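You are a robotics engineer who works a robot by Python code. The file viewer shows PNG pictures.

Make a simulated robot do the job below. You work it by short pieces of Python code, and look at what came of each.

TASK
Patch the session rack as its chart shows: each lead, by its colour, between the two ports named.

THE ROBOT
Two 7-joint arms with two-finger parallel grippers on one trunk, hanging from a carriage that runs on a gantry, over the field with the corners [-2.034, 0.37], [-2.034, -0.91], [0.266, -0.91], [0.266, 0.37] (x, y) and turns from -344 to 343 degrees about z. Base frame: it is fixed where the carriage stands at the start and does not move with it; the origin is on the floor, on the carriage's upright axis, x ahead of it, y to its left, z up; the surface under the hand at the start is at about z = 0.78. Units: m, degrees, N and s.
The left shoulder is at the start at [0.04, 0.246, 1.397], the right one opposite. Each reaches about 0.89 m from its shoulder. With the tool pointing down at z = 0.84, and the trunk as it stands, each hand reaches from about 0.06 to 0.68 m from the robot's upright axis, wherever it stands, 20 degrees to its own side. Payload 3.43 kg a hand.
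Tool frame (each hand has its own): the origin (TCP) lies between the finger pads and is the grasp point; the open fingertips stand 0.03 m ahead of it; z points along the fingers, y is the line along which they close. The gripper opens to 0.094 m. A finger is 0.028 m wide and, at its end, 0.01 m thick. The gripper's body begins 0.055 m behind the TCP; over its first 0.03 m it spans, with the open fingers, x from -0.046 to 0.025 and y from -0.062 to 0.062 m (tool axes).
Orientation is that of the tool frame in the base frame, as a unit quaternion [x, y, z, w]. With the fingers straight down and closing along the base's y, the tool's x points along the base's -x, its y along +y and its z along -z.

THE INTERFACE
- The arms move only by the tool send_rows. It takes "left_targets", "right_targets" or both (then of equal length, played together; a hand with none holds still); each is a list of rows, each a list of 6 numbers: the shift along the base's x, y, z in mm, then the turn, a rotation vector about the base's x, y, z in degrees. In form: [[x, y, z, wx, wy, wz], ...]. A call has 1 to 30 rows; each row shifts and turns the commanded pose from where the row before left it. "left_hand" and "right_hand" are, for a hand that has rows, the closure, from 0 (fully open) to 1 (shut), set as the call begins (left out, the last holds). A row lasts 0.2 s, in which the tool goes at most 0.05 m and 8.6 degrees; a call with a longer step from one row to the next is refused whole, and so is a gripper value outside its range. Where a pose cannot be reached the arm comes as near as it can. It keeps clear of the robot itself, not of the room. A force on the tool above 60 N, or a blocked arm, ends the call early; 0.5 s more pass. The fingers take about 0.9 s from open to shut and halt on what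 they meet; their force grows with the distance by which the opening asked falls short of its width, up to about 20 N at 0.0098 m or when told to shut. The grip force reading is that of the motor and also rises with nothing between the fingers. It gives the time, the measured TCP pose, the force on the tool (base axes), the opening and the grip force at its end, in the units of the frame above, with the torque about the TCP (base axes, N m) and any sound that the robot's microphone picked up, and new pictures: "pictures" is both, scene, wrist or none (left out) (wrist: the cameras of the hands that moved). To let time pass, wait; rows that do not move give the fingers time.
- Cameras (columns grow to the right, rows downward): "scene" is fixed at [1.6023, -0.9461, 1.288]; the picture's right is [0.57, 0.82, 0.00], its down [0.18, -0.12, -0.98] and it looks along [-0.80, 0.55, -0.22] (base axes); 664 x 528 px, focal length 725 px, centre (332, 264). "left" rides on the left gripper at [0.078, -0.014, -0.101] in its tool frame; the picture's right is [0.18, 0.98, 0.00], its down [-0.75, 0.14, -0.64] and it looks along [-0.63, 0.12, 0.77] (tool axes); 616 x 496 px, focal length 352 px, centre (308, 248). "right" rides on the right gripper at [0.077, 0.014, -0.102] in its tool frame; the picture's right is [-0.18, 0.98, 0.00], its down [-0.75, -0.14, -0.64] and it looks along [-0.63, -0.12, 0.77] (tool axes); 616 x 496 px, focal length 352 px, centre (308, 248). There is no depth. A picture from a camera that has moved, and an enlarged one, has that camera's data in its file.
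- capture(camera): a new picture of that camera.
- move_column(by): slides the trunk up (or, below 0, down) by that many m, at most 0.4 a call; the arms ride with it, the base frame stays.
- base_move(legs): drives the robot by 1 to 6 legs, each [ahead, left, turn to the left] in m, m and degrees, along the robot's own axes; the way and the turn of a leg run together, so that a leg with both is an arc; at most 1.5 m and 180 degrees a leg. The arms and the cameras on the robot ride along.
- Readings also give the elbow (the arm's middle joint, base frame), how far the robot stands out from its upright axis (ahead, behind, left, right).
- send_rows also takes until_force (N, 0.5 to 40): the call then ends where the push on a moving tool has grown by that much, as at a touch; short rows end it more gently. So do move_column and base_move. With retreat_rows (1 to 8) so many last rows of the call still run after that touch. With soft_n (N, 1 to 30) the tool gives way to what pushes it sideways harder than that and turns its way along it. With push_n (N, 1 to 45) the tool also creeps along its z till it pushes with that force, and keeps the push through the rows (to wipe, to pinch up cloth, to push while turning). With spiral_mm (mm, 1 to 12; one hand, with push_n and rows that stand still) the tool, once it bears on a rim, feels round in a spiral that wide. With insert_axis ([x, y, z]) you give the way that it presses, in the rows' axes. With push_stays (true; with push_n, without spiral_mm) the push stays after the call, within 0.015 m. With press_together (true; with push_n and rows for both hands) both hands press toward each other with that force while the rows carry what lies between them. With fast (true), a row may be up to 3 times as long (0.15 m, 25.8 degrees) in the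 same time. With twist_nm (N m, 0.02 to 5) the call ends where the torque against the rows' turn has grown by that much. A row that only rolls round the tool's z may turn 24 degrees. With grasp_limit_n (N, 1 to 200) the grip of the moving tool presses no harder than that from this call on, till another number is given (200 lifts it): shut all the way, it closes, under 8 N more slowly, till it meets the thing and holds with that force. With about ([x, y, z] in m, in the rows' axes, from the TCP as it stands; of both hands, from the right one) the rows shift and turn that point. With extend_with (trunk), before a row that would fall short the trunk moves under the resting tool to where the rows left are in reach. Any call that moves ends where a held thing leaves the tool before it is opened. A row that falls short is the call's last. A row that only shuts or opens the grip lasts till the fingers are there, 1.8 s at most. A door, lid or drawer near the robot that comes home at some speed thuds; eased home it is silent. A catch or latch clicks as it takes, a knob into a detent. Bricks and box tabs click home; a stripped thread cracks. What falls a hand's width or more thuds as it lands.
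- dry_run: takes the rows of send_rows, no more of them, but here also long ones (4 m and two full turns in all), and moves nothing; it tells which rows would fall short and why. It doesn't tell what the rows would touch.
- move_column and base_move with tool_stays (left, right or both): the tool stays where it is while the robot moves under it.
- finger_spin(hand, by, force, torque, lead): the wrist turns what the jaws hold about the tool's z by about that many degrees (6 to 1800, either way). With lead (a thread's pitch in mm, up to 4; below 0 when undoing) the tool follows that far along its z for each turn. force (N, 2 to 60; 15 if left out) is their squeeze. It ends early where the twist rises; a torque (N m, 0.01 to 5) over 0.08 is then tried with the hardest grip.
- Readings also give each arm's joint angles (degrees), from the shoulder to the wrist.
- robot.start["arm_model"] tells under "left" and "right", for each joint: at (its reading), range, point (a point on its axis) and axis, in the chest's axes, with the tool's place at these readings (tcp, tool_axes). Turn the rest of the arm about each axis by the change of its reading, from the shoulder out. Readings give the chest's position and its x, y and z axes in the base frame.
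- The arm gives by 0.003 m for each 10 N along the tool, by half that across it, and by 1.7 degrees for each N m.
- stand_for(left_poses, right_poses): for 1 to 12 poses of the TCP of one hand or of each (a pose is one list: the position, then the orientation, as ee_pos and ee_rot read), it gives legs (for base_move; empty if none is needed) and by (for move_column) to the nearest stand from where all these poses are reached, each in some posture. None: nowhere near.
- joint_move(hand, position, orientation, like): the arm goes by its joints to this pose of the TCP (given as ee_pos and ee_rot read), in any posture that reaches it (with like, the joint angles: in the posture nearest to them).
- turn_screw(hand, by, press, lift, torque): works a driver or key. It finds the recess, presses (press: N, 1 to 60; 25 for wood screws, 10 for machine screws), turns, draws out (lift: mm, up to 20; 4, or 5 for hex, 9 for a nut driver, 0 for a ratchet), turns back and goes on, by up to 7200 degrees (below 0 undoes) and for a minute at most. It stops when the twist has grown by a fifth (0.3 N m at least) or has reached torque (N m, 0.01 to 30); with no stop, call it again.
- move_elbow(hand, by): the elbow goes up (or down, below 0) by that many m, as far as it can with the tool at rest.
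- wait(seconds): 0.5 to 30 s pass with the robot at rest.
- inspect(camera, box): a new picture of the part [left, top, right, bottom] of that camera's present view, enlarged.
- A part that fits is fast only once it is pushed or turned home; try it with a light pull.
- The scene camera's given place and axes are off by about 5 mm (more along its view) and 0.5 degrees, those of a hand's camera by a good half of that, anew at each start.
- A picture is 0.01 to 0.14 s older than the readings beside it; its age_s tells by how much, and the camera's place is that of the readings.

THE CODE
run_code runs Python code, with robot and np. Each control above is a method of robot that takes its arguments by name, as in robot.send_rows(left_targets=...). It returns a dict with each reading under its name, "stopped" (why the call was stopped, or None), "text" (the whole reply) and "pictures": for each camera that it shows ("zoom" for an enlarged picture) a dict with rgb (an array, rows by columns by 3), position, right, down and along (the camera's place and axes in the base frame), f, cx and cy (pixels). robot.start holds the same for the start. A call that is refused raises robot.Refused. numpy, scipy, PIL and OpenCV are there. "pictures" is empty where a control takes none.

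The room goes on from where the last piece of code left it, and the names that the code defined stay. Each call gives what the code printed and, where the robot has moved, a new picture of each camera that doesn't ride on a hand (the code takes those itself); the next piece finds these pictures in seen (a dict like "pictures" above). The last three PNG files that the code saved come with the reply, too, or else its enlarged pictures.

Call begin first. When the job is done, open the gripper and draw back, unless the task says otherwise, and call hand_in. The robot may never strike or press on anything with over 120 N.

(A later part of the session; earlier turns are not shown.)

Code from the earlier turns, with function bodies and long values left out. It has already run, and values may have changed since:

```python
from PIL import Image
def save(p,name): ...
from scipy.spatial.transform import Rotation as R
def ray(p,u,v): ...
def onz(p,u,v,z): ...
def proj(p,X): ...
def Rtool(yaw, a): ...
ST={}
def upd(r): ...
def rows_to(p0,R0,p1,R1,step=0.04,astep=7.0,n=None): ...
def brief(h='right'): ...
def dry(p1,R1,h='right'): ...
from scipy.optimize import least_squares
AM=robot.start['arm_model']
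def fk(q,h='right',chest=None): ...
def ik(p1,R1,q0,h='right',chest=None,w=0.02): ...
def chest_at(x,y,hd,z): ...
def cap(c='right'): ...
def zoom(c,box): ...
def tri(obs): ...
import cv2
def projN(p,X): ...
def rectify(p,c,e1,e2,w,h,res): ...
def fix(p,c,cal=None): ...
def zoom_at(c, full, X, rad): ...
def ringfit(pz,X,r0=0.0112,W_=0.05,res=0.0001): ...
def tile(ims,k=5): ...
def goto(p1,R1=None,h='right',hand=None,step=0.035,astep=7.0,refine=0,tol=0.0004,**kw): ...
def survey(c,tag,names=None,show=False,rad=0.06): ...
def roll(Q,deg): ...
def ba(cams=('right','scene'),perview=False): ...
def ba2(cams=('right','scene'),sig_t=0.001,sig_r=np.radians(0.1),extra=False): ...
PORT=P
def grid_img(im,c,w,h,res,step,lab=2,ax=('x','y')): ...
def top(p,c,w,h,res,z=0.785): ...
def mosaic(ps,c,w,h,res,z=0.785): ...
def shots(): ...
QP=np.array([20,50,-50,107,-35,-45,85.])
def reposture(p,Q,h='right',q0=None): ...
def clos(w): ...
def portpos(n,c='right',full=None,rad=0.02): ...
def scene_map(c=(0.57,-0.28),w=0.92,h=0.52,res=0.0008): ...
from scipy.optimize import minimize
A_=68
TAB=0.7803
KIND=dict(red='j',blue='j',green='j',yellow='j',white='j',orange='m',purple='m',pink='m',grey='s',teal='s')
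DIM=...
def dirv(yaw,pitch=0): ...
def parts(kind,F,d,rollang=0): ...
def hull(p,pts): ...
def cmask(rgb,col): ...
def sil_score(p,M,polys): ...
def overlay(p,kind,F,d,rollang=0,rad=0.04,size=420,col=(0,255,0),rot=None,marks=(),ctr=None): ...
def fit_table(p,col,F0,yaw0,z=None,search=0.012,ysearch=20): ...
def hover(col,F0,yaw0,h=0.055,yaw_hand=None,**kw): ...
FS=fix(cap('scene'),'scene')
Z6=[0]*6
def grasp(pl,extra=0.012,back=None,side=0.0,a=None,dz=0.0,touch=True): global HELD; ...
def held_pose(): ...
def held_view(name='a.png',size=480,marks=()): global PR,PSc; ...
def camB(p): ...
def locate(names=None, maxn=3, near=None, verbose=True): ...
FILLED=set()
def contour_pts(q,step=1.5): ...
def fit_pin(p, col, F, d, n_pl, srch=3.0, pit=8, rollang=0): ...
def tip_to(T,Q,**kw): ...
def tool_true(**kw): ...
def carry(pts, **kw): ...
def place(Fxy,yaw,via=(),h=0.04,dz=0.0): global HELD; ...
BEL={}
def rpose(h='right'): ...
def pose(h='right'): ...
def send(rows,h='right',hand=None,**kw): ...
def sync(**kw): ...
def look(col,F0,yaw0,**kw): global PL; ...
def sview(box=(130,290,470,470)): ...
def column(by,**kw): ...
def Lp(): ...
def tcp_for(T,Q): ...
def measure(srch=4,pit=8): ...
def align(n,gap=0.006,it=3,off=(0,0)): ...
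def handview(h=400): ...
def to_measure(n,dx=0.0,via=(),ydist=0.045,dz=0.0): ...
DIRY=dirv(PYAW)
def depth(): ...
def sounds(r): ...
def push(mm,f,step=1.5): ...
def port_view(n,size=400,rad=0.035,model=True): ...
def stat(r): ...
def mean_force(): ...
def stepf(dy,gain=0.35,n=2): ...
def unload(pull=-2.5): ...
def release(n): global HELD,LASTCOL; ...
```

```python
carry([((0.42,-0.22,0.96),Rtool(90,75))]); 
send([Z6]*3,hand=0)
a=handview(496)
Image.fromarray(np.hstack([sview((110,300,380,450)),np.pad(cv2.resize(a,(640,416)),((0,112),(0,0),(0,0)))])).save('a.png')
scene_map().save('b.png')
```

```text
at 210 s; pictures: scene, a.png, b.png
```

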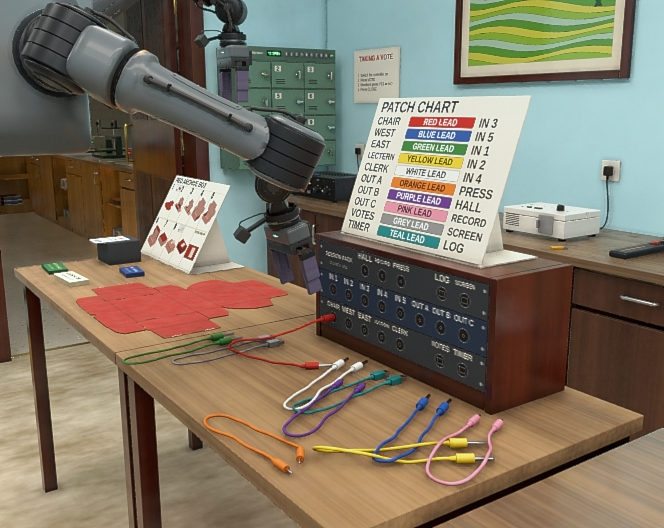

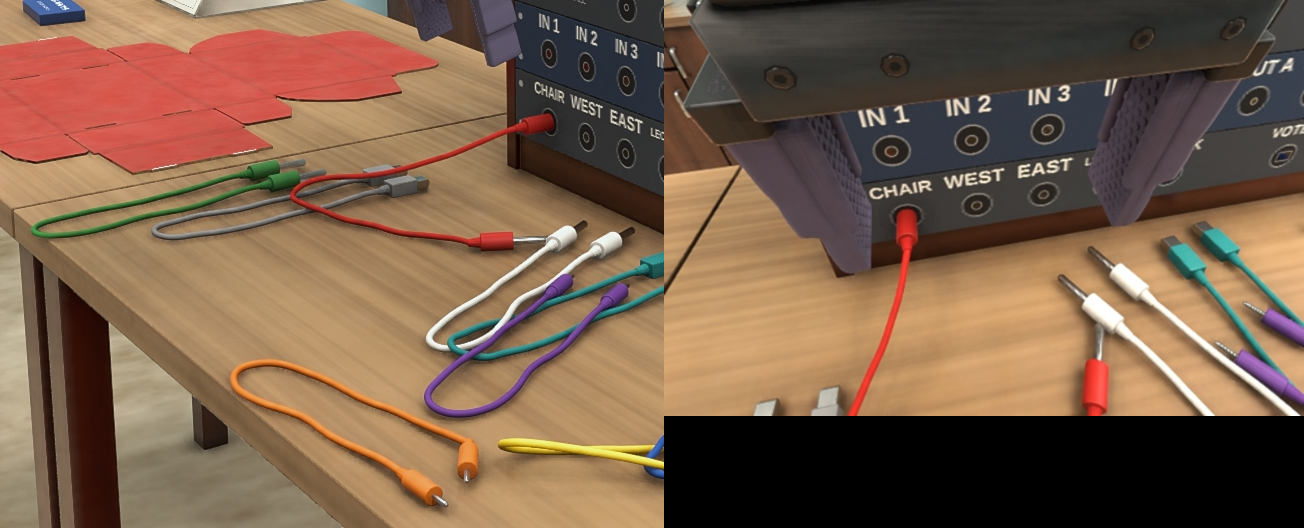

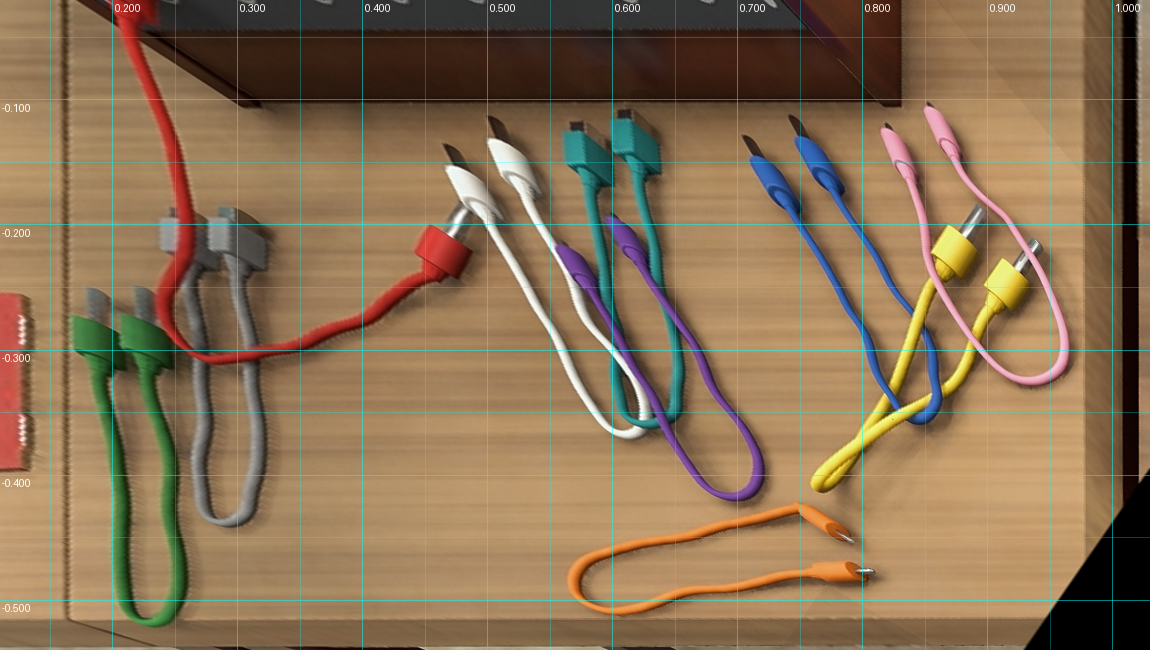

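```python
for p,y in [((0.51,-0.46,0.815),10),((0.51,-0.46,0.86),10),((0.51,-0.44,0.86),25),((0.27,-0.22,0.815),90)]:
    for ch in [(0.264,-0.67,85,1.366),(0.264,-0.67,85,1.45),(0.264,-0.78,85,1.366)]:
        q,e,m,el=ik(np.array(p),Rtool(y,A_),QP,w=0.005,chest=chest_at(*ch)); print(p,y,ch[1:],q.round(),round(e,4),round(m))
reposture((0.36,-0.23,0.92),Rtool(90,A_)); BEL.clear()
hover('grey',(0.272,-0.208),88)
```

```text
(0.51, -0.46, 0.815) 10 (-0.67, 85, 1.366) [  1.  43. -71. 115.  37. -95. 110.] 0.0 20
(0.51, -0.46, 0.815) 10 (-0.67, 85, 1.45) [ -7.  31. -61.  97.  44. -81.  96.] 0.0 34
(0.51, -0.46, 0.815) 10 (-0.78, 85, 1.366) [  3.  30. -53. 103.  32. -96.  97.] 0.0 19
(0.51, -0.46, 0.86) 10 (-0.67, 85, 1.366) [   3.   46.  -70.  124.   32. -101.  116.] 0.0 14
(0.51, -0.46, 0.86) 10 (-0.67, 85, 1.45) [ -2.  38. -68. 107.  41. -89. 104.] 0.0 26
(0.51, -0.46, 0.86) 10 (-0.78, 85, 1.366) [   2.   31.  -47.  111.   19. -102.  105.] 0.0 13
(0.51, -0.44, 0.86) 25 (-0.67, 85, 1.366) [  3.  47. -69. 124.  28. -95. 105.] 0.0 20
(0.51, -0.44, 0.86) 25 (-0.67, 85, 1.45) [ -2.  39. -67. 107.  40. -83.  91.] 0.0 32
(0.51, -0.44, 0.86) 25 (-0.78, 85, 1.366) [  1.  32. -46. 111.  17. -96.  92.] 0.0 19
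(0.27, -0.22, 0.815) 90 (-0.67, 85, 1.366) [ 27.   9. -64.  79. -28. -69.  86.] 0.0 32
(0.27, -0.22, 0.815) 90 (-0.67, 85, 1.45) [ 27.   5. -70.  62. -12. -56.  76.] 0.0 28
(0.27, -0.22, 0.815) 90 (-0.78, 85, 1.366) [ 40.  -1. -61.  52. -30. -56.  82.] 0.0 22
repost [ 50.  24. -75.  99. -78. -56. 146.] 0.0 6 ymax -0.22 zmin 0.92
locate [] [0. 0. 0.] []
plug grey [ 0.274  -0.2002  0.7868] 88.7 q 0.75
right pos [ 0.268  -0.2367  0.8688] F [0.2, 0.1, 1.1] w 0.0596 gf 0.1 stop None j [47.0, 10.0, -81.0, 85.0, -67.0, -61.0, 142.0]
at 212 s; pictures: scene, a.png
```

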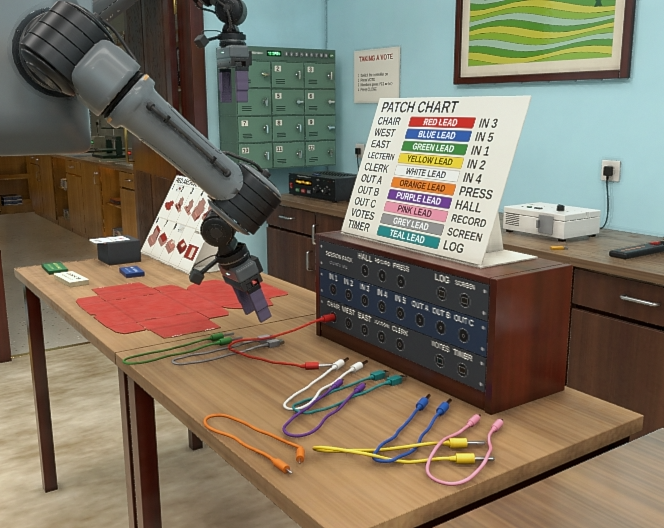

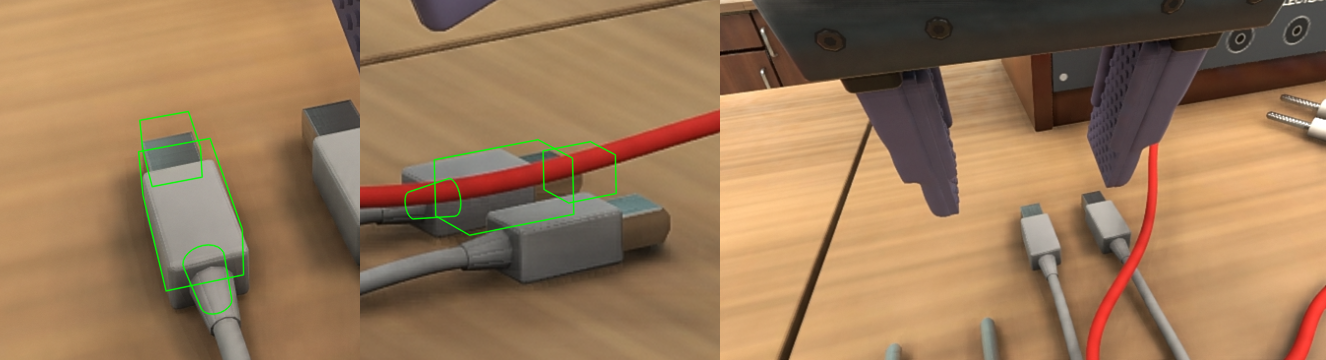

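```python
def fit_table(p,col,F0,yaw0,z=None,search=0.012,ysearch=20):
    kind=KIND[col]; z=TAB+DIM[kind]['rb'] if z is None else z
    M=cmask(p['rgb'],col); Ms=cv2.GaussianBlur(M,(0,0),2)
    def polys(F,d):
        b,c,pn=parts(kind,F,d); return [hull(p,b),hull(p,c)]+([hull(p,pn)] if col=='grey' else [])
    def sc(k):
        d=dirv(k[2]); F=np.array([k[0]/1000,k[1]/1000,z])+d*0.013
        return -sil_score(p,Ms,polys(F,d))
    C0=(np.array(F0[:2])-dirv(yaw0)[:2]*0.013)*1000; g=np.arange(-search*1000,search*1000+0.1,3)
    best=min(((sc([C0[0]+a,C0[1]+b,yaw0]),C0[0]+a,C0[1]+b) for a in g for b in g))
    k=np.array([best[1],best[2],yaw0]); k[2]=min((sc([k[0],k[1],y]),y) for y in np.arange(yaw0-ysearch,yaw0+ysearch+1,5))[1]
    for it in range(2):
        s=minimize(sc,k,method='Nelder-Mead',options=dict(initial_simplex=np.vstack([k,k+np.diag([1.5,1.5,4])]),xatol=0.05,fatol=1)); k=s.x
    d=dirv(k[2]); F=np.array([k[0]/1000,k[1]/1000,z])+d*0.013
    return F,k[2],-s.fun/(sil_score(p,np.ones_like(M),polys(F,d)))
look('grey',(0.274,-0.207),88)
import shutil; shutil.copy('a.png','b.png')
if abs(PL['F'][1]+0.207)<0.003 and grasp(PL):
    send([[0,0,10,0,0,0]]*3)
    carry([((0.22,-0.28,0.90),Rtool(90,A_))],step=0.012); brief()
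    Image.fromarray(sview((110,280,380,450))).save('a.png')
```

```text
locate [] [0. 0. 0.] []
plug grey [ 0.2735 -0.2064  0.7868] 89.7 q 0.57
right pos [ 0.268  -0.2367  0.8688] F [0.2, 0.1, 1.1] w 0.0596 gf 0.1 stop None j [47.0, 10.0, -81.0, 85.0, -67.0, -61.0, 142.0]
OFF [ 0.0034 -0.003  -0.0018] 0.1  allow a turn about the tool's z of: [170.0, -350.0]
trunk travel left (down, up): [-0.52, 0.261]
robot x, y, heading: [0.2637, -0.667, 85.0]
stands out: [0.594, 0.094, 0.466, 0.346]
chest position: [0.2628, -0.6693, 1.366]
chest axes: [[0.0856, 0.9963, 0.0], [-0.9963, 0.0856, 0.0], [0.0, 0.0, 1.0]]
touch z 0.8122 True
right pos [ 0.2763 -0.2347  0.8126] F [0.3, 0.0, -0.4] w 0.015 gf 20.2 stop None j [47.0, 11.0, -89.0, 79.0, -50.0, -56.0, 130.0]
right pos [ 0.2198 -0.2802  0.9001] F [0.2, 0.2, 0.2] w 0.015 gf 20.2 stop None j [51.0, 2.0, -86.0, 87.0, -82.0, -60.0, 162.0]
at 221 s; pictures: scene, b.png, a.png
```

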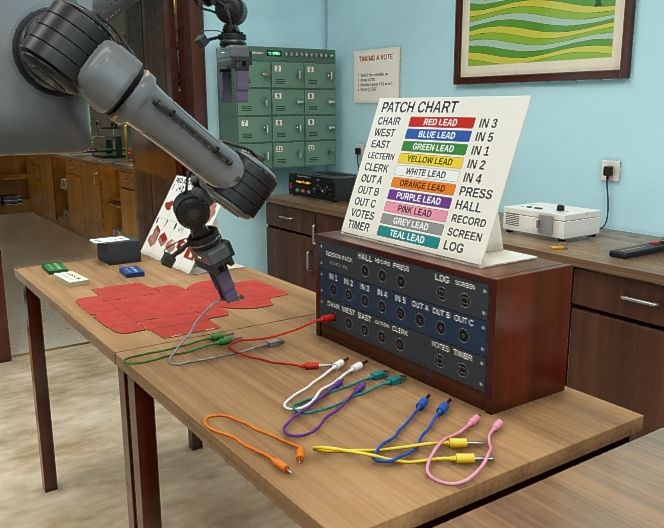

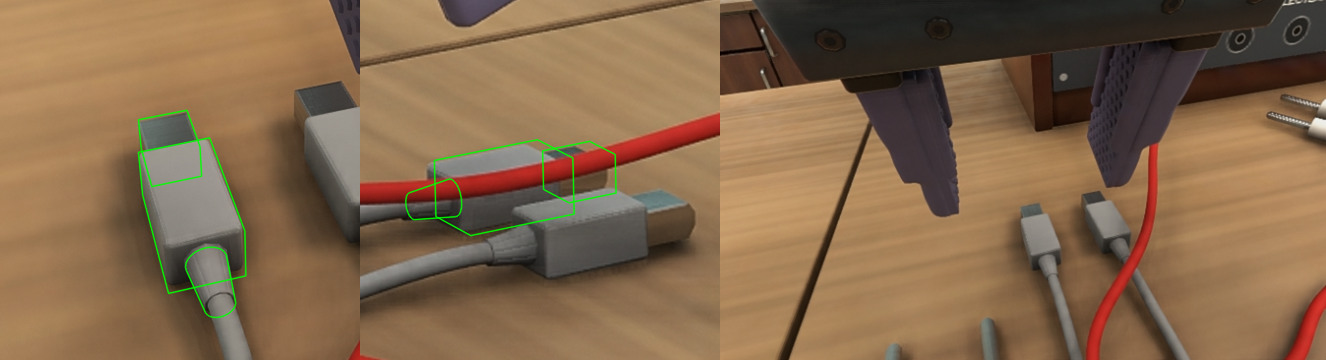

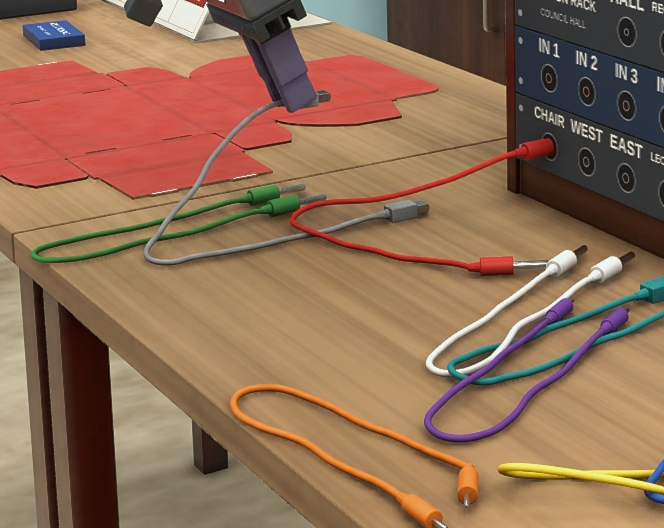

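```python
def base(legs,**kw):
    r=upd(robot.base_move(legs=legs,**kw)); BEL.clear()
    print('base',ST['robot x, y, heading'],r['stopped']); return r
def base_to(x,y,**kw):
    x0,y0,hd=ST['robot x, y, heading']; c,s=np.cos(np.radians(hd)),np.sin(np.radians(hd)); dx,dy=x-x0,y-y0
    return base([[float(c*dx+s*dy),float(-s*dx+c*dy),0]],**kw)
column(0.12); base_to(0.263,-0.82); brief()
i1=sview((90,250,380,460))
carry([((0.30,-0.47,1.03),Rtool(80,A_))],step=0.012); column(0.13); brief()
Image.fromarray(np.hstack([i1,sview((60,200,380,460))])).save('a.png')
```

```text
base [0.2624, -0.8227, 85.1] None
right pos [ 0.2193 -0.4317  1.0219] F [0.5, 0.8, -0.3] w 0.015 gf 19.9 stop None j [51.0, 2.0, -86.0, 87.0, -82.0, -60.0, 163.0]
OFF [-0.0583  0.0264 -0.0081] 
trunk travel left (down, up): [-0.639, 0.142]
robot x, y, heading: [0.2624, -0.8232, 85.1]
stands out: [0.594, 0.094, 0.466, 0.314]
chest position: [0.2614, -0.8234, 1.486]
chest axes: [[0.0855, 0.9963, 0.0], [-0.9963, 0.0855, 0.0], [0.0, 0.0, 1.0]]
right pos [ 0.2426 -0.4438  1.152 ] F [0.6, 0.8, -0.3] w 0.0149 gf 19.9 stop None j [55.0, 4.0, -91.0, 92.0, -84.0, -57.0, 172.0]
at 229 s; pictures: scene, a.png
```

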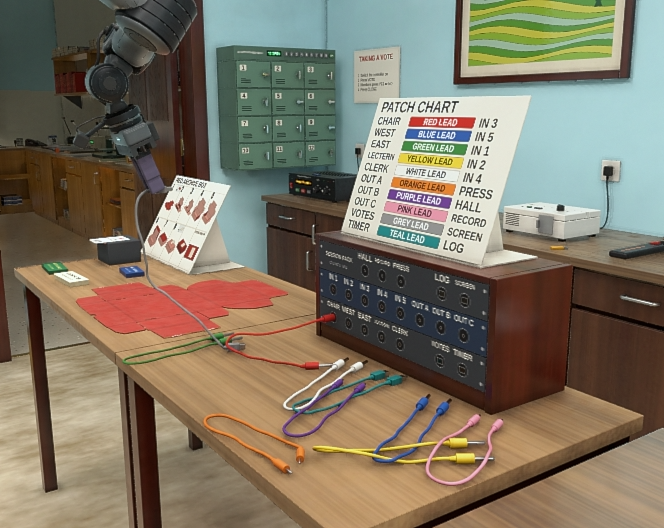

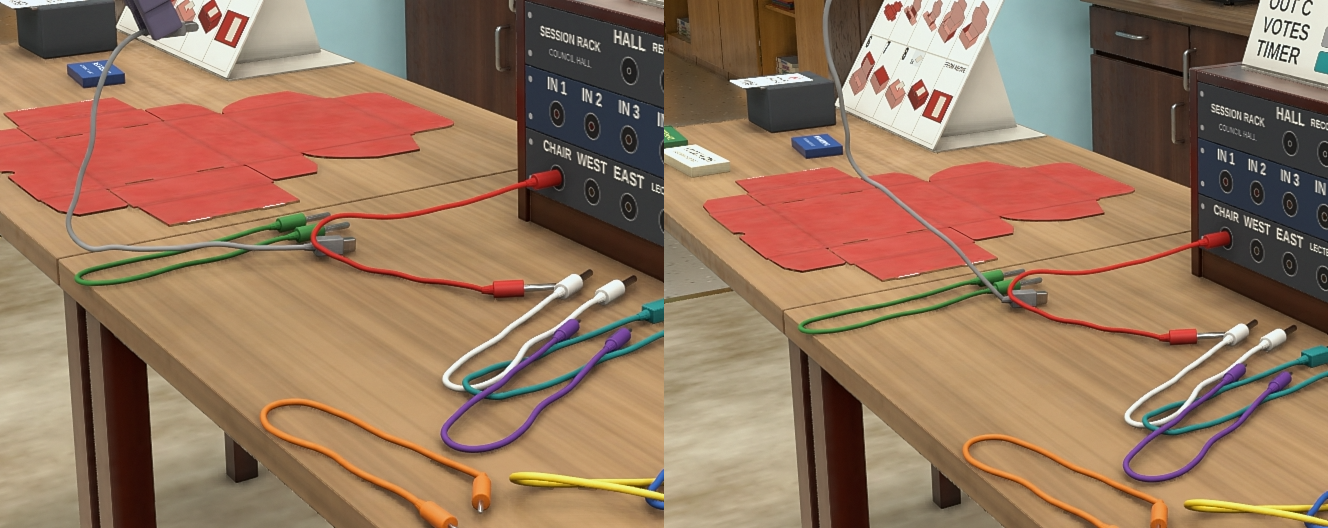

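```python
print(ST['right_elbow'])
r=upd(robot.move_elbow(hand='right',by=-0.12)); brief(); print(ST['right_elbow'],r['text'][-200:])
print(dry(np.array([0.33,-0.50,1.16]),Rtool(75,A_))); print(dry(np.array([0.60,-0.45,1.22]),Rtool(20,A_)))
```

```text
[0.5276, -0.5253, 1.4207]
right pos [ 0.2426 -0.4438  1.152 ] F [0.0, -0.1, -0.2] w 0.0149 gf 19.9 stop None j [55.0, 4.0, -91.0, 92.0, -84.0, -57.0, 172.0]
[0.5276, -0.5253, 1.4207] t x, y, heading: [0.2624, -0.8232, 85.1]
stands out: [0.594, 0.094, 0.466, 0.314]
chest position: [0.2615, -0.8222, 1.6154]
chest axes: [[0.0856, 0.9963, 0.0], [-0.9963, 0.0856, 0.0], [0.0, 0.0, 1.0]]
right hand would fall short: row 1, 2, 3, 4, 5, 6, 7, 8, 9, 10 (row 1: joint 5, 7 at its end (1 is at the shoulder); short by 0.008 m and 1.0 degrees; another posture of the arm reaches the last pose; with extend_with the robot looks for a place from which the rows are in reach)
right hand would fall short: row 1, 2, 3, 4, 5, 6, 7, 8, 9, 10 (row 1: joint 5, 7 at its end (1 is at the shoulder); short by 0.033 m and 6.0 degrees; another posture of the arm reaches the last pose; with extend_with the robot looks for a place from which the rows are in reach)
at 229 s; pictures: scene
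```

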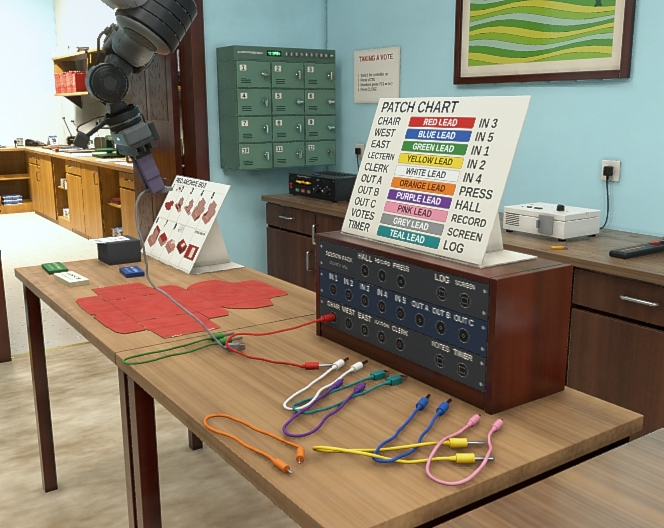

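```python
def ik_low(p,Q,q0=None,h='right',chest=None,pref=(15,40,-50,100,-15,-60,80)):
    rg=np.array(AM[h]['range']); mid=rg.mean(1); half=(rg[:,1]-rg[:,0])/2; pref=np.array(pref,float)
    def f(q):
        pp,T,_=fk(q,h,chest)
        return np.r_[(pp-p)*10,(R.from_matrix(T)*Q.inv()).as_rotvec()*3,0.01*((q-mid)/half)**5,0.004*(q-pref)[[4,6]]/60]
    s=least_squares(f,np.clip(pref if q0 is None else q0,rg[:,0]+.1,rg[:,1]-.1),bounds=(rg[:,0],rg[:,1]),x_scale=30,max_nfev=200)
    pp,T,pts=fk(s.x,h,chest)
    return s.x,np.linalg.norm(pp-p),np.min(np.minimum(s.x-rg[:,0],rg[:,1]-s.x)),pts[3]
def reposture(p,Q,h='right',go=True,zmin=0.87):
    p=np.array(p,float); q,e,m,el=ik_low(p,Q)
    qc=np.array(ST[h+'_joint angles']); Pp=np.array([fk(qc+(q-qc)*s,h)[0] for s in np.linspace(0,1,9)])
    line=np.linspace(Pp[0],Pp[-1],9)
    print('repost',q.round(),round(e,4),round(m),'elbow',el.round(2),'dev',np.linalg.norm(Pp-line,axis=1).max().round(3),'ymax',Pp[:,1].max().round(3),'zmin',Pp[:,2].min().round(3))
    if not go: return
    assert e<0.002 and Pp[:,2].min()>zmin and Pp[:,1].max()<-0.16 and el[2]>0.95
    r=upd(robot.joint_move(hand=h,position=[float(x) for x in p],orientation=[float(x) for x in Q.as_quat()],like=[float(x) for x in q])); BEL.clear(); brief(); return r
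reposture((0.30,-0.50,1.15),Rtool(80,A_),go=False)
reposture((0.60,-0.45,1.21),Rtool(20,A_),go=False)
reposture((0.30,-0.50,1.15),Rtool(80,A_))
Image.fromarray(sview((60,200,380,460))).save('a.png')
```

```text
repost [ 13.  21. -65. 114. -11. -93.  82.] 0.0 22 elbow [ 0.61 -0.73  1.3 ] dev 0.071 ymax -0.443 zmin 1.149
repost [  -5.   22.  -12.  121.   -5. -107.   85.] 0.0 8 elbow [ 0.63 -0.81  1.3 ] dev 0.178 ymax -0.356 zmin 1.152
repost [ 13.  21. -65. 114. -11. -93.  82.] 0.0 22 elbow [ 0.61 -0.73  1.3 ] dev 0.071 ymax -0.443 zmin 1.149
Traceback (most recent call last):
  File "code50", line 20, in <module>
    reposture((0.30,-0.50,1.15),Rtool(80,A_))
    ~~~~~~~~~^^^^^^^^^^^^^^^^^^^^^^^^^^^^^^^^
  File "code50", line 17, in reposture
    r=upd(robot.joint_move(hand=h,position=[float(x) for x in p],orientation=[float(x) for x in Q.as_quat()],like=[float(x) for x in q])); BEL.clear(); brief(); return r
          ~~~~~~~~~~~~~~~~^^^^^^^^^^^^^^^^^^^^^^^^^^^^^^^^^^^^^^^^^^^^^^^^^^^^^^^^^^^^^^^^^^^^^^^^^^^^^^^^^^^^^^^^^^^^^^^^^^^^^^^^^^^^^^
Refused: it found no way there; nothing moved
at 229 s; pictures: scene
```

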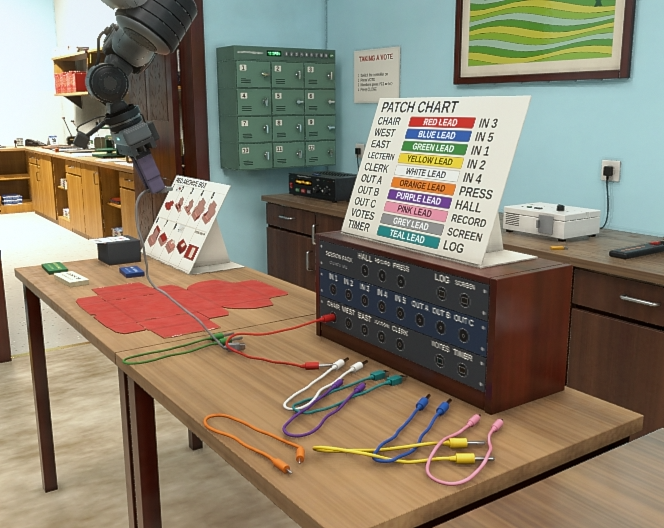

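```python
base_to(0.263,-0.90); brief()
for p,y in [((0.45,-0.47,1.13),85),((0.52,-0.47,1.15),80),((0.60,-0.46,1.18),70)]:
    print(dry(np.array(p),Rtool(y,A_))[:120])
    try:
        reposture(p,Rtool(y,A_)); break
    except robot.Refused as e: print('refused',e)
Image.fromarray(sview((60,200,380,460))).save('a.png')
```

```text
base [0.262, -0.9007, 84.8] None
right pos [ 0.2447 -0.5198  1.1517] F [0.0, 0.2, -0.5] w 0.0149 gf 20.6 stop None j [55.0, 4.0, -91.0, 92.0, -84.0, -57.0, 172.0]
every row is in reach
repost [  2.  18. -23. 106. -36. -78.  64.] 0.0 37 elbow [ 0.61 -0.85  1.29] dev 0.13 ymax -0.458 zmin 1.13
refused it found no way there; nothing moved
every row is in reach
repost [ -4.  12.  -6. 109. -42. -81.  56.] 0.0 34 elbow [ 0.58 -0.88  1.28] dev 0.177 ymax -0.433 zmin 1.15
refused it found no way there; nothing moved
every row is in reach
repost [ 51.  56. -74. 108. -64. -44. 143.] 0.0 20 elbow [ 0.79 -0.73  1.49] dev 0.03 ymax -0.46 zmin 1.14
right pos [ 0.6005 -0.4595  1.1796] F [0.0, -0.5, 0.3] w 0.0149 gf 20.0 stop None j [50.0, 56.0, -73.0, 108.0, -65.0, -44.0, 142.0]
at 237 s; pictures: scene, a.png
```

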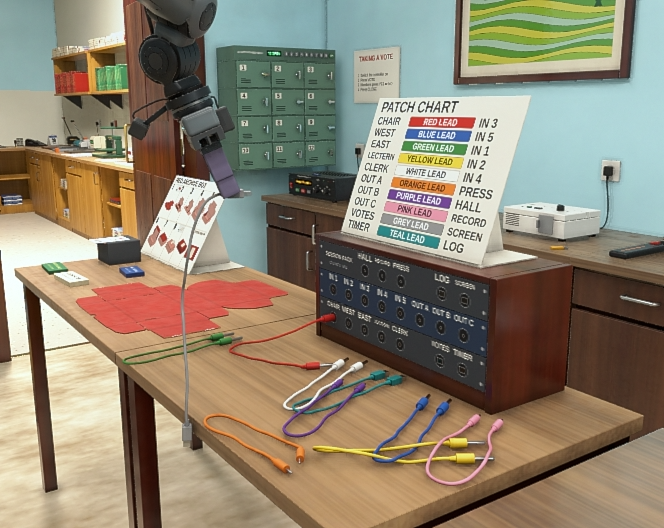

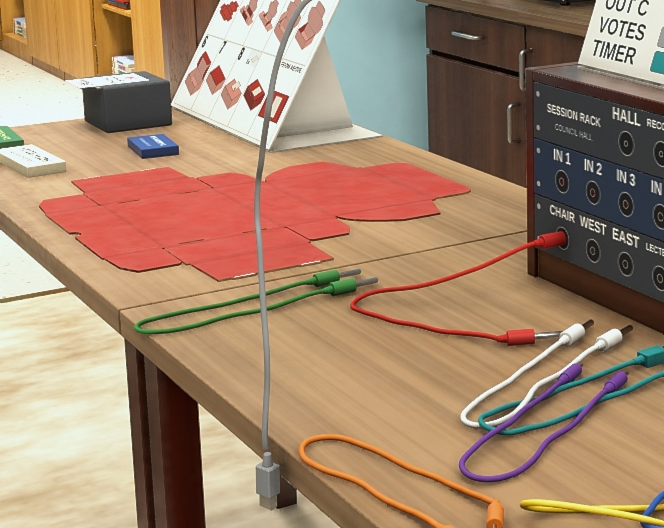

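```python
goto(np.array([0.61,-0.46,1.26]),Rtool(70,A_),step=0.015); brief()
print(dry(np.array([0.62,-0.44,1.25]),Rtool(15,A_))[:200])
base_to(0.263,-0.78,tool_stays='right'); brief()
print(dry(np.array([0.62,-0.44,1.25]),Rtool(15,A_))[:200])
for p,y in [((0.62,-0.44,1.25),15),((0.62,-0.44,1.25),40)]:
    for q0 in ([50,56,-73,108,-65,-44,142],[0,40,-40,115,20,-90,90]):
        q,e,m,el=ik(np.array(p),Rtool(y,A_),np.array(q0,float),w=0.005); print(p,y,q.round(),round(e,4),round(m))
```

```text
right pos [ 0.6099 -0.4603  1.26  ] F [1.4, -0.1, 1.1] w 0.0149 gf 19.8 stop None j [61.0, 60.0, -74.0, 115.0, -78.0, -36.0, 154.0]
right hand would fall short: row 4, 5, 6, 7, 8, 9, 10 (row 4: joint 5, 7 at its end (1 is at the shoulder); short by 0.001 m and 5.0 degrees; another posture of the arm reaches the last pose; with ext
base [0.26, -0.7804, 85.0] None
right pos [ 0.609  -0.4605  1.2609] F [0.4, -0.3, -1.2] w 0.0149 gf 19.9 stop None j [54.0, 73.0, -75.0, 138.0, -77.0, -42.0, 164.0]
right hand would fall short: row 2, 3, 4, 5, 6, 7, 8, 9, 10 (row 2: joint 5, 7 at its end (1 is at the shoulder); short by 0.002 m and 5.0 degrees; another posture of the arm reaches the last pose; wi
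(0.62, -0.44, 1.25) 15 [  -8.   25.   -9.  129.    2. -113.   82.] 0.0 2
(0.62, -0.44, 1.25) 15 [  -7.   28.  -12.  129.    9. -114.   80.] 0.0 1
(0.62, -0.44, 1.25) 40 [ 14.  63. -30. 127. -84. -51. 172.] 0.0365 0
(0.62, -0.44, 1.25) 40 [ -13.   30.  -13.  132.   23. -104.   46.] 0.0 11
at 246 s; pictures: scene
```

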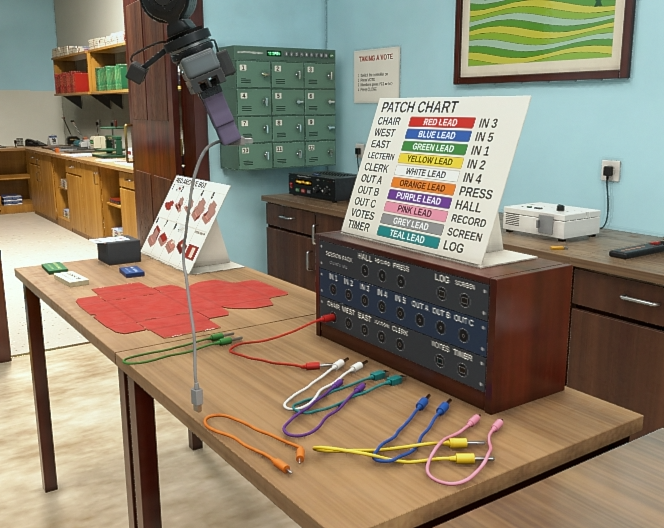

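```python
print(robot.dry_run(left_targets=[[0,-100,150,0,0,0]])['text'])
r=upd(robot.send_rows(left_targets=[[0,-20,30,0,0,0]]*5)); print(ST['left_ee_pos'],ST['left_joint angles'],ST['left_elbow'])
def base_go(x,y,hd,n=3,**kw):
    x0,y0,h0=ST['robot x, y, heading']; legs=[]; h=h0
    for i in range(n):
        c,s=np.cos(np.radians(h)),np.sin(np.radians(h)); dx,dy=(x-x0)/n,(y-y0)/n
        legs+=[[float(c*dx+s*dy),float(-s*dx+c*dy),0],[0,0,float((hd-h0)/n)]]; h+=(hd-h0)/n
    legs=[l for l in legs if abs(l[0])+abs(l[1])>0.002 or abs(l[2])>0.3]
    return base(legs,**kw)
r=base_go(0.06,-0.44,35,tool_stays='right'); brief()
print(dry(np.array([0.63,-0.44,1.25]),Rtool(10,A_))[:200])
```

```text
every row is in reach
[-0.064, -0.3086, 1.7261] [162.4, -8.0, 136.0, 86.9, 75.9, 71.6, -146.4] [0.0589, -0.5967, 1.9335]
base [0.237, -0.7334, 84.8] None
right pos [ 0.6094 -0.4604  1.2613] F [0.1, 0.1, -1.3] w 0.0149 gf 19.8 stop None j [49.0, 86.0, -76.0, 143.0, -65.0, -43.0, 153.0]
right hand would fall short: row 3, 4, 5, 6, 7, 8, 9, 10 (row 3: joint 5, 7 at its end (1 is at the shoulder); short by 0.002 m and 6.0 degrees; another posture of the arm reaches the last pose; with
at 250 s; pictures: scene
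```

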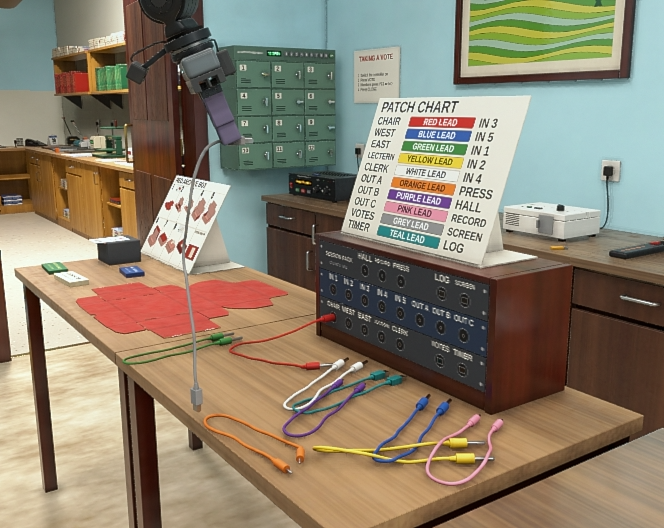

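```python
base_to(0.08,-0.73,tool_stays='right'); brief()
base([[0,0,-20]],tool_stays='right'); brief()
base_to(0.05,-0.58,tool_stays='right'); brief()
base([[0,0,-25]],tool_stays='right'); brief()
base_to(0.05,-0.48,tool_stays='right'); brief()
print(dry(np.array([0.63,-0.44,1.25]),Rtool(10,A_))[:200])
```

```text
base [0.0798, -0.7334, 85.2] None
right pos [ 0.6107 -0.4616  1.2602] F [-0.7, -1.1, -0.2] w 0.0149 gf 19.9 stop None j [45.0, 106.0, -79.0, 127.0, -38.0, -21.0, 119.0]
base [0.0816, -0.729, 65.0] None
right pos [ 0.6108 -0.4634  1.2606] F [0.4, 0.7, -0.8] w 0.0149 gf 19.8 stop None j [53.0, 72.0, -66.0, 114.0, -63.0, -25.0, 116.0]
base [0.0513, -0.5798, 65.2] None
right pos [ 0.6112 -0.4637  1.2609] F [-0.2, -0.5, -0.4] w 0.0149 gf 20.7 stop None j [42.0, 101.0, -72.0, 126.0, -40.0, -17.0, 105.0]
base [0.05, -0.5798, 40.1] None
right pos [ 0.6134 -0.4637  1.2605] F [0.3, -0.2, -0.5] w 0.0149 gf 19.8 stop None j [56.0, 58.0, -65.0, 106.0, -67.0, -22.0, 97.0]
base [0.0525, -0.481, 40.3] None
right pos [ 0.6118 -0.4619  1.2593] F [-1.0, -0.9, -0.7] w 0.0149 gf 20.2 stop None j [49.0, 76.0, -64.0, 116.0, -59.0, -16.0, 91.0]
every row is in reach
at 267 s; pictures: scene
```

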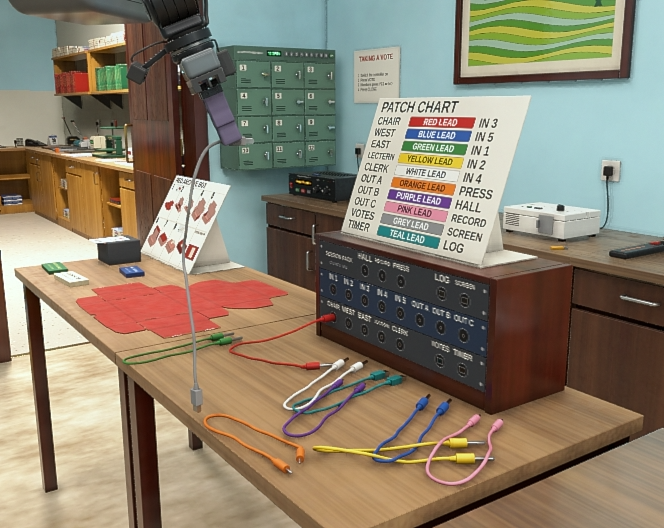

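```python
goto(np.array([0.615,-0.44,1.25]),Rtool(5,A_),step=0.015,astep=4); brief(); upd(robot.wait(seconds=3))
ims=[sview((130,300,380,490))]
goto(np.array([0.615,-0.44,1.205]),Rtool(5,A_),step=0.008); upd(robot.wait(seconds=1)); ims.append(sview((130,300,380,490)))
Image.fromarray(np.hstack(ims)).save('a.png'); print(proj(FS,[0.535,-0.447,0.78]))
```

```text
OFF [0. 0. 0.] 3.0 ts allow a turn about the tool's z of: [0.0, -350.0]
trunk travel left (down, up): [-0.77, 0.011]
robot x, y, heading: [0.0524, -0.481, 40.3]
stands out: [0.494, 0.094, 0.466, 0.595]
chest position: [0.0493, -0.481, 1.6142]
chest axes: [[0.7663, 0.6425, 0.0], [-0.6425, 0.7663, 0.0], [0.0, 0.0, 1.0]]
right pos [ 0.615 -0.44   1.25 ] F [-0.4, -0.3, 0.3] w 0.015 gf 19.8 stop None j [61.0, 58.0, -74.0, 113.0, -85.0, -39.0, 173.0]
[224.08734676 405.38181097]
at 277 s; pictures: scene, a.png
```

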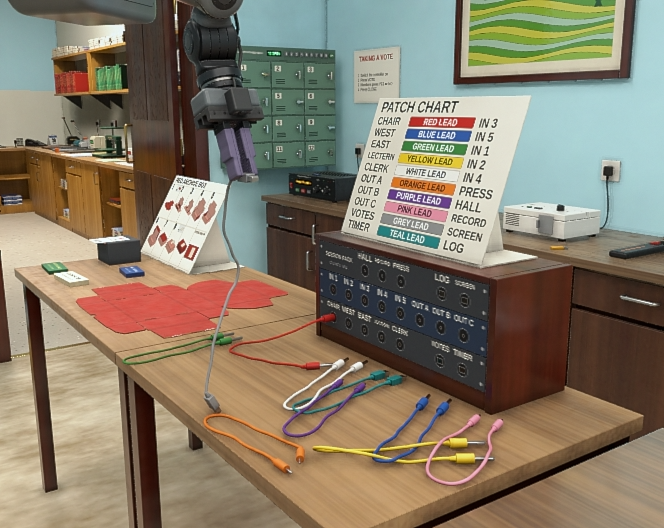

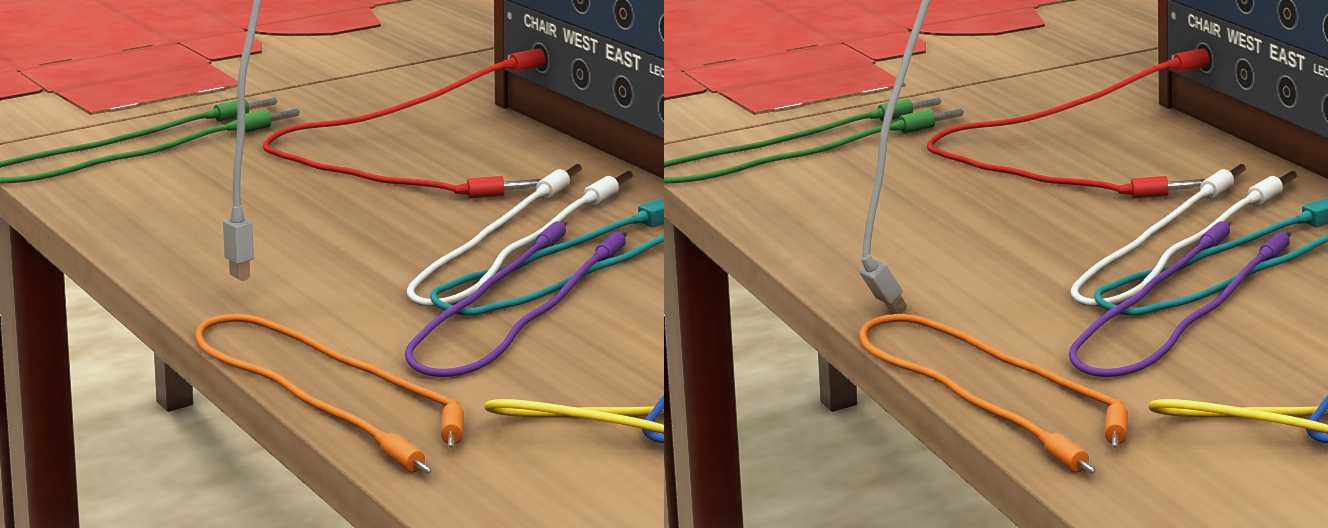

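```python
goto(np.array([0.575,-0.42,1.13]),Rtool(8,A_),step=0.01); ims=[sview((110,300,360,490))]
column(-0.2); goto(np.array([0.52,-0.41,0.86]),Rtool(5,A_),step=0.01); ims.append(sview((110,300,360,490))); brief()
Image.fromarray(np.hstack(ims)).save('a.png'); Image.fromarray(handview()).save('b.png')
```

```text
right pos [ 0.5203 -0.4098  0.8598] F [0.4, 0.8, -0.6] w 0.0149 gf 19.9 stop None j [39.0, 44.0, -81.0, 97.0, -54.0, -59.0, 159.0]
at 286 s; pictures: scene, a.png, b.png
```

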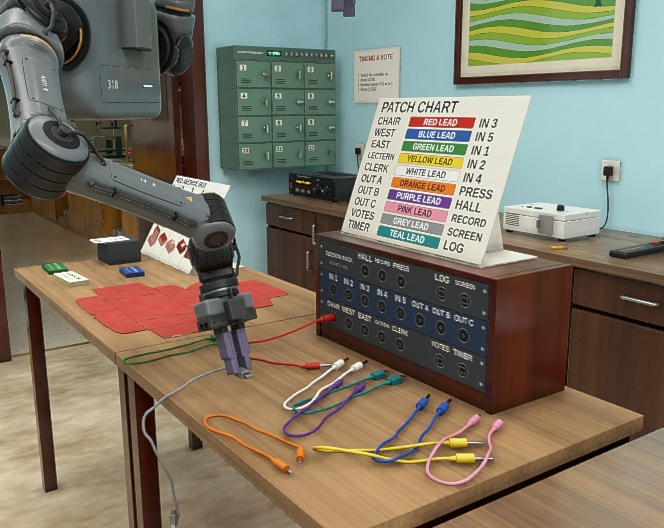

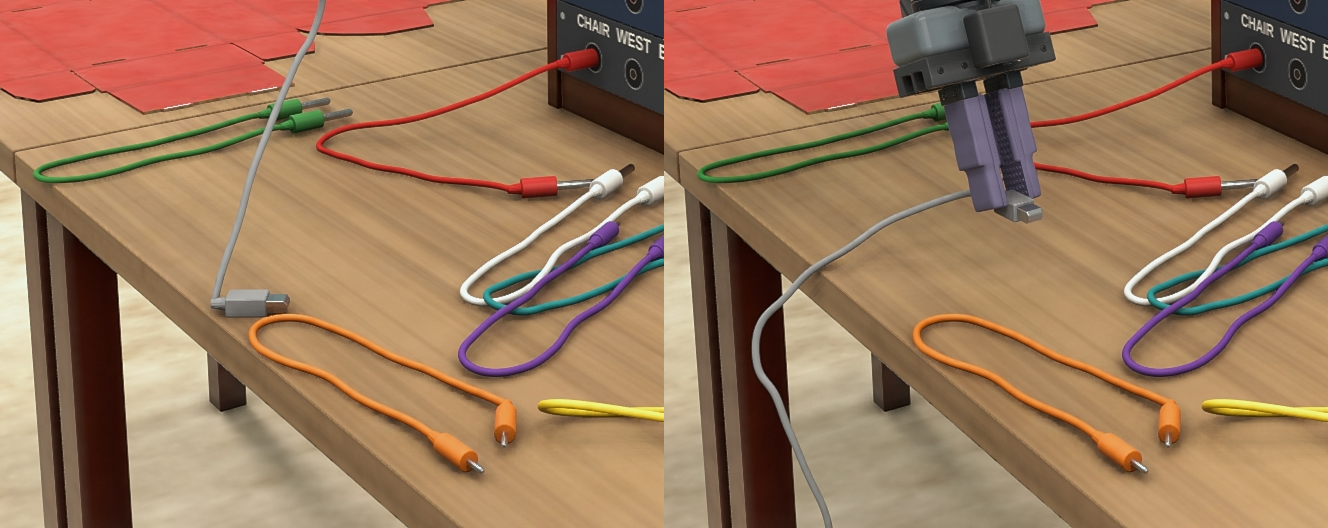

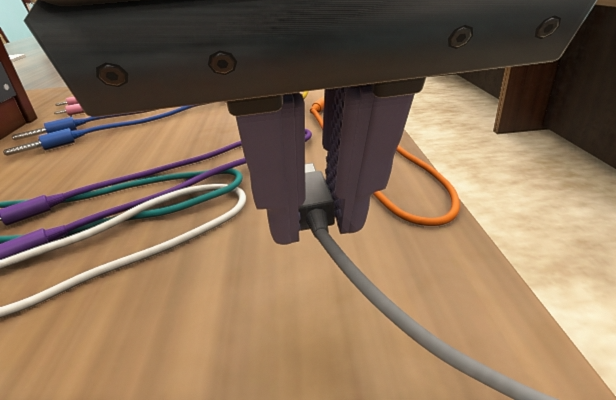

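```python
goto(np.array([0.56,-0.50,0.95]),Rtool(25,A_),step=0.012,until_force=6); brief()
column(0.2,until_force=6); brief()
goto(np.array([0.59,-0.49,1.255]),Rtool(25,A_),step=0.012); brief()
goto(np.array([0.60,-0.365,1.25]),Rtool(12,A_),step=0.012,astep=4); brief(); upd(robot.wait(seconds=3))
ims=[sview((110,300,360,490))]
goto(np.array([0.595,-0.365,1.21]),Rtool(10,A_),step=0.008); goto(np.array([0.565,-0.36,1.14]),Rtool(8,A_),step=0.008); ims.append(sview((110,300,360,490)))
Image.fromarray(np.hstack(ims)).save('a.png')
```

```text
right pos [ 0.5598 -0.5     0.9496] F [1.1, 0.3, -0.5] w 0.0149 gf 20.1 stop None j [43.0, 70.0, -81.0, 118.0, -46.0, -46.0, 134.0]
right pos [ 0.5603 -0.5002  1.1471] F [-0.6, 0.5, -0.2] w 0.0149 gf 20.3 stop None j [44.0, 70.0, -82.0, 118.0, -45.0, -46.0, 134.0]
right pos [ 0.5903 -0.4904  1.2553] F [0.2, -0.3, -1.6] w 0.0149 gf 20.2 stop None j [55.0, 74.0, -72.0, 125.0, -70.0, -36.0, 149.0]
OFF [ 0.0004 -0.0088 -0.0006] 1.5 s allow a turn about the tool's z of: [0.0, -350.0]
trunk travel left (down, up): [-0.77, 0.011]
robot x, y, heading: [0.0524, -0.481, 40.3]
stands out: [0.519, 0.094, 0.466, 0.553]
chest position: [0.0508, -0.4817, 1.6165]
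chest axes: [[0.7663, 0.6425, 0.0], [-0.6425, 0.7663, 0.0], [0.0, 0.0, 1.0]]
right pos [ 0.6004 -0.3738  1.2494] F [0.3, -0.5, 0.1] w 0.0149 gf 20.1 stop None j [68.0, 49.0, -81.0, 108.0, -84.0, -38.0, 173.0]
at 321 s; pictures: scene, a.png
```

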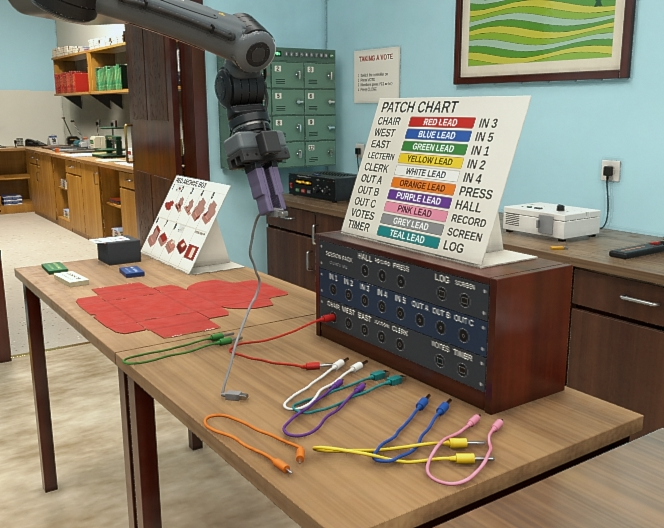

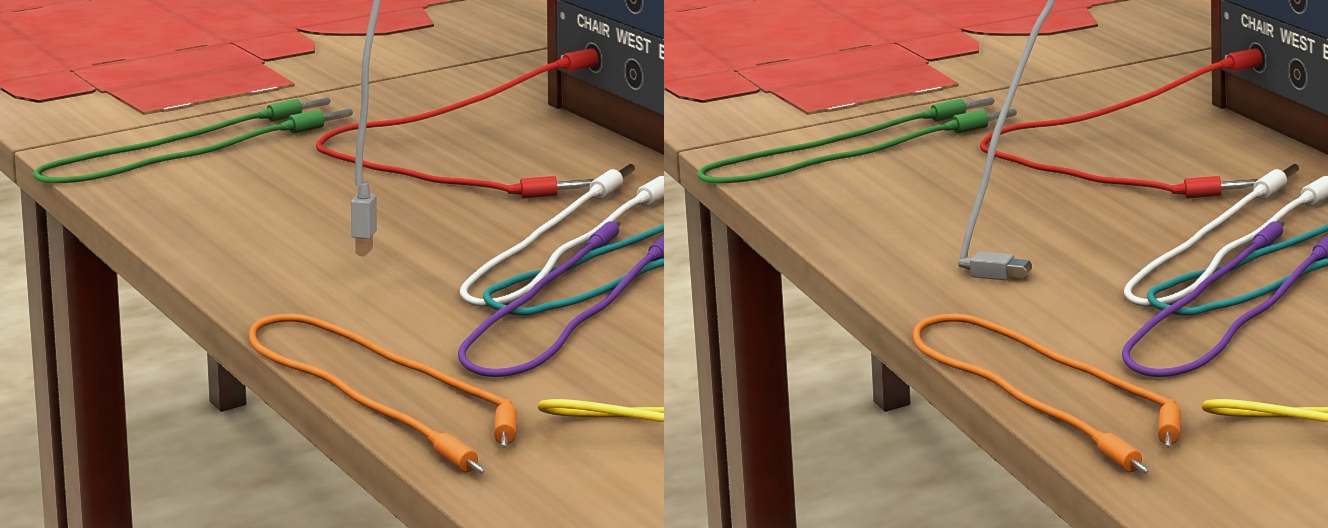

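```python
ims=[]
goto(np.array([0.56,-0.345,1.07]),Rtool(0,A_),step=0.01); ims.append(sview((110,300,360,490))[100:450])
column(-0.08); ims.append(sview((110,300,360,490))[100:450]); brief()
Image.fromarray(np.hstack(ims)).save('a.png')
```

```text
right pos [ 0.5604 -0.3471  0.9906] F [-0.4, -0.7, -0.4] w 0.0149 gf 19.7 stop None j [43.0, 34.0, -75.0, 83.0, -62.0, -57.0, 162.0]
at 325 s; pictures: scene, a.png
```

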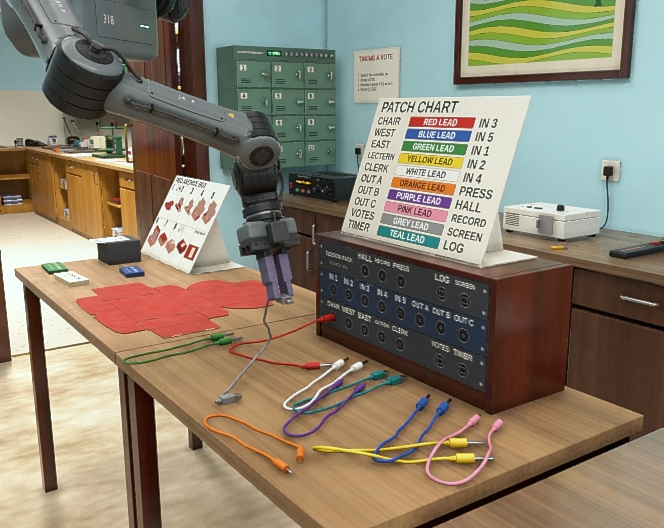

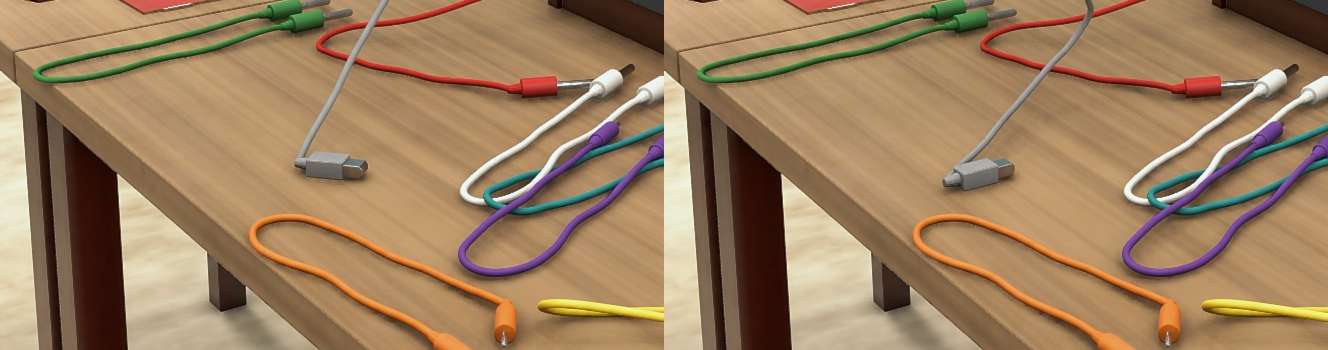

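```python
ims=[]
goto(np.array([0.49,-0.36,0.95]),Rtool(3,A_),step=0.01); ims.append(sview((110,300,360,490))[100:450])
column(-0.09); ims.append(sview((110,300,360,490))[100:450]); brief()
Image.fromarray(np.hstack(ims)).save('a.png'); Image.fromarray(handview()).save('b.png')
```

```text
right pos [ 0.4901 -0.3584  0.86  ] F [-0.2, 0.7, -0.5] w 0.0149 gf 19.5 stop None j [30.0, 32.0, -70.0, 88.0, -49.0, -66.0, 149.0]
at 329 s; pictures: scene, a.png, b.png
```

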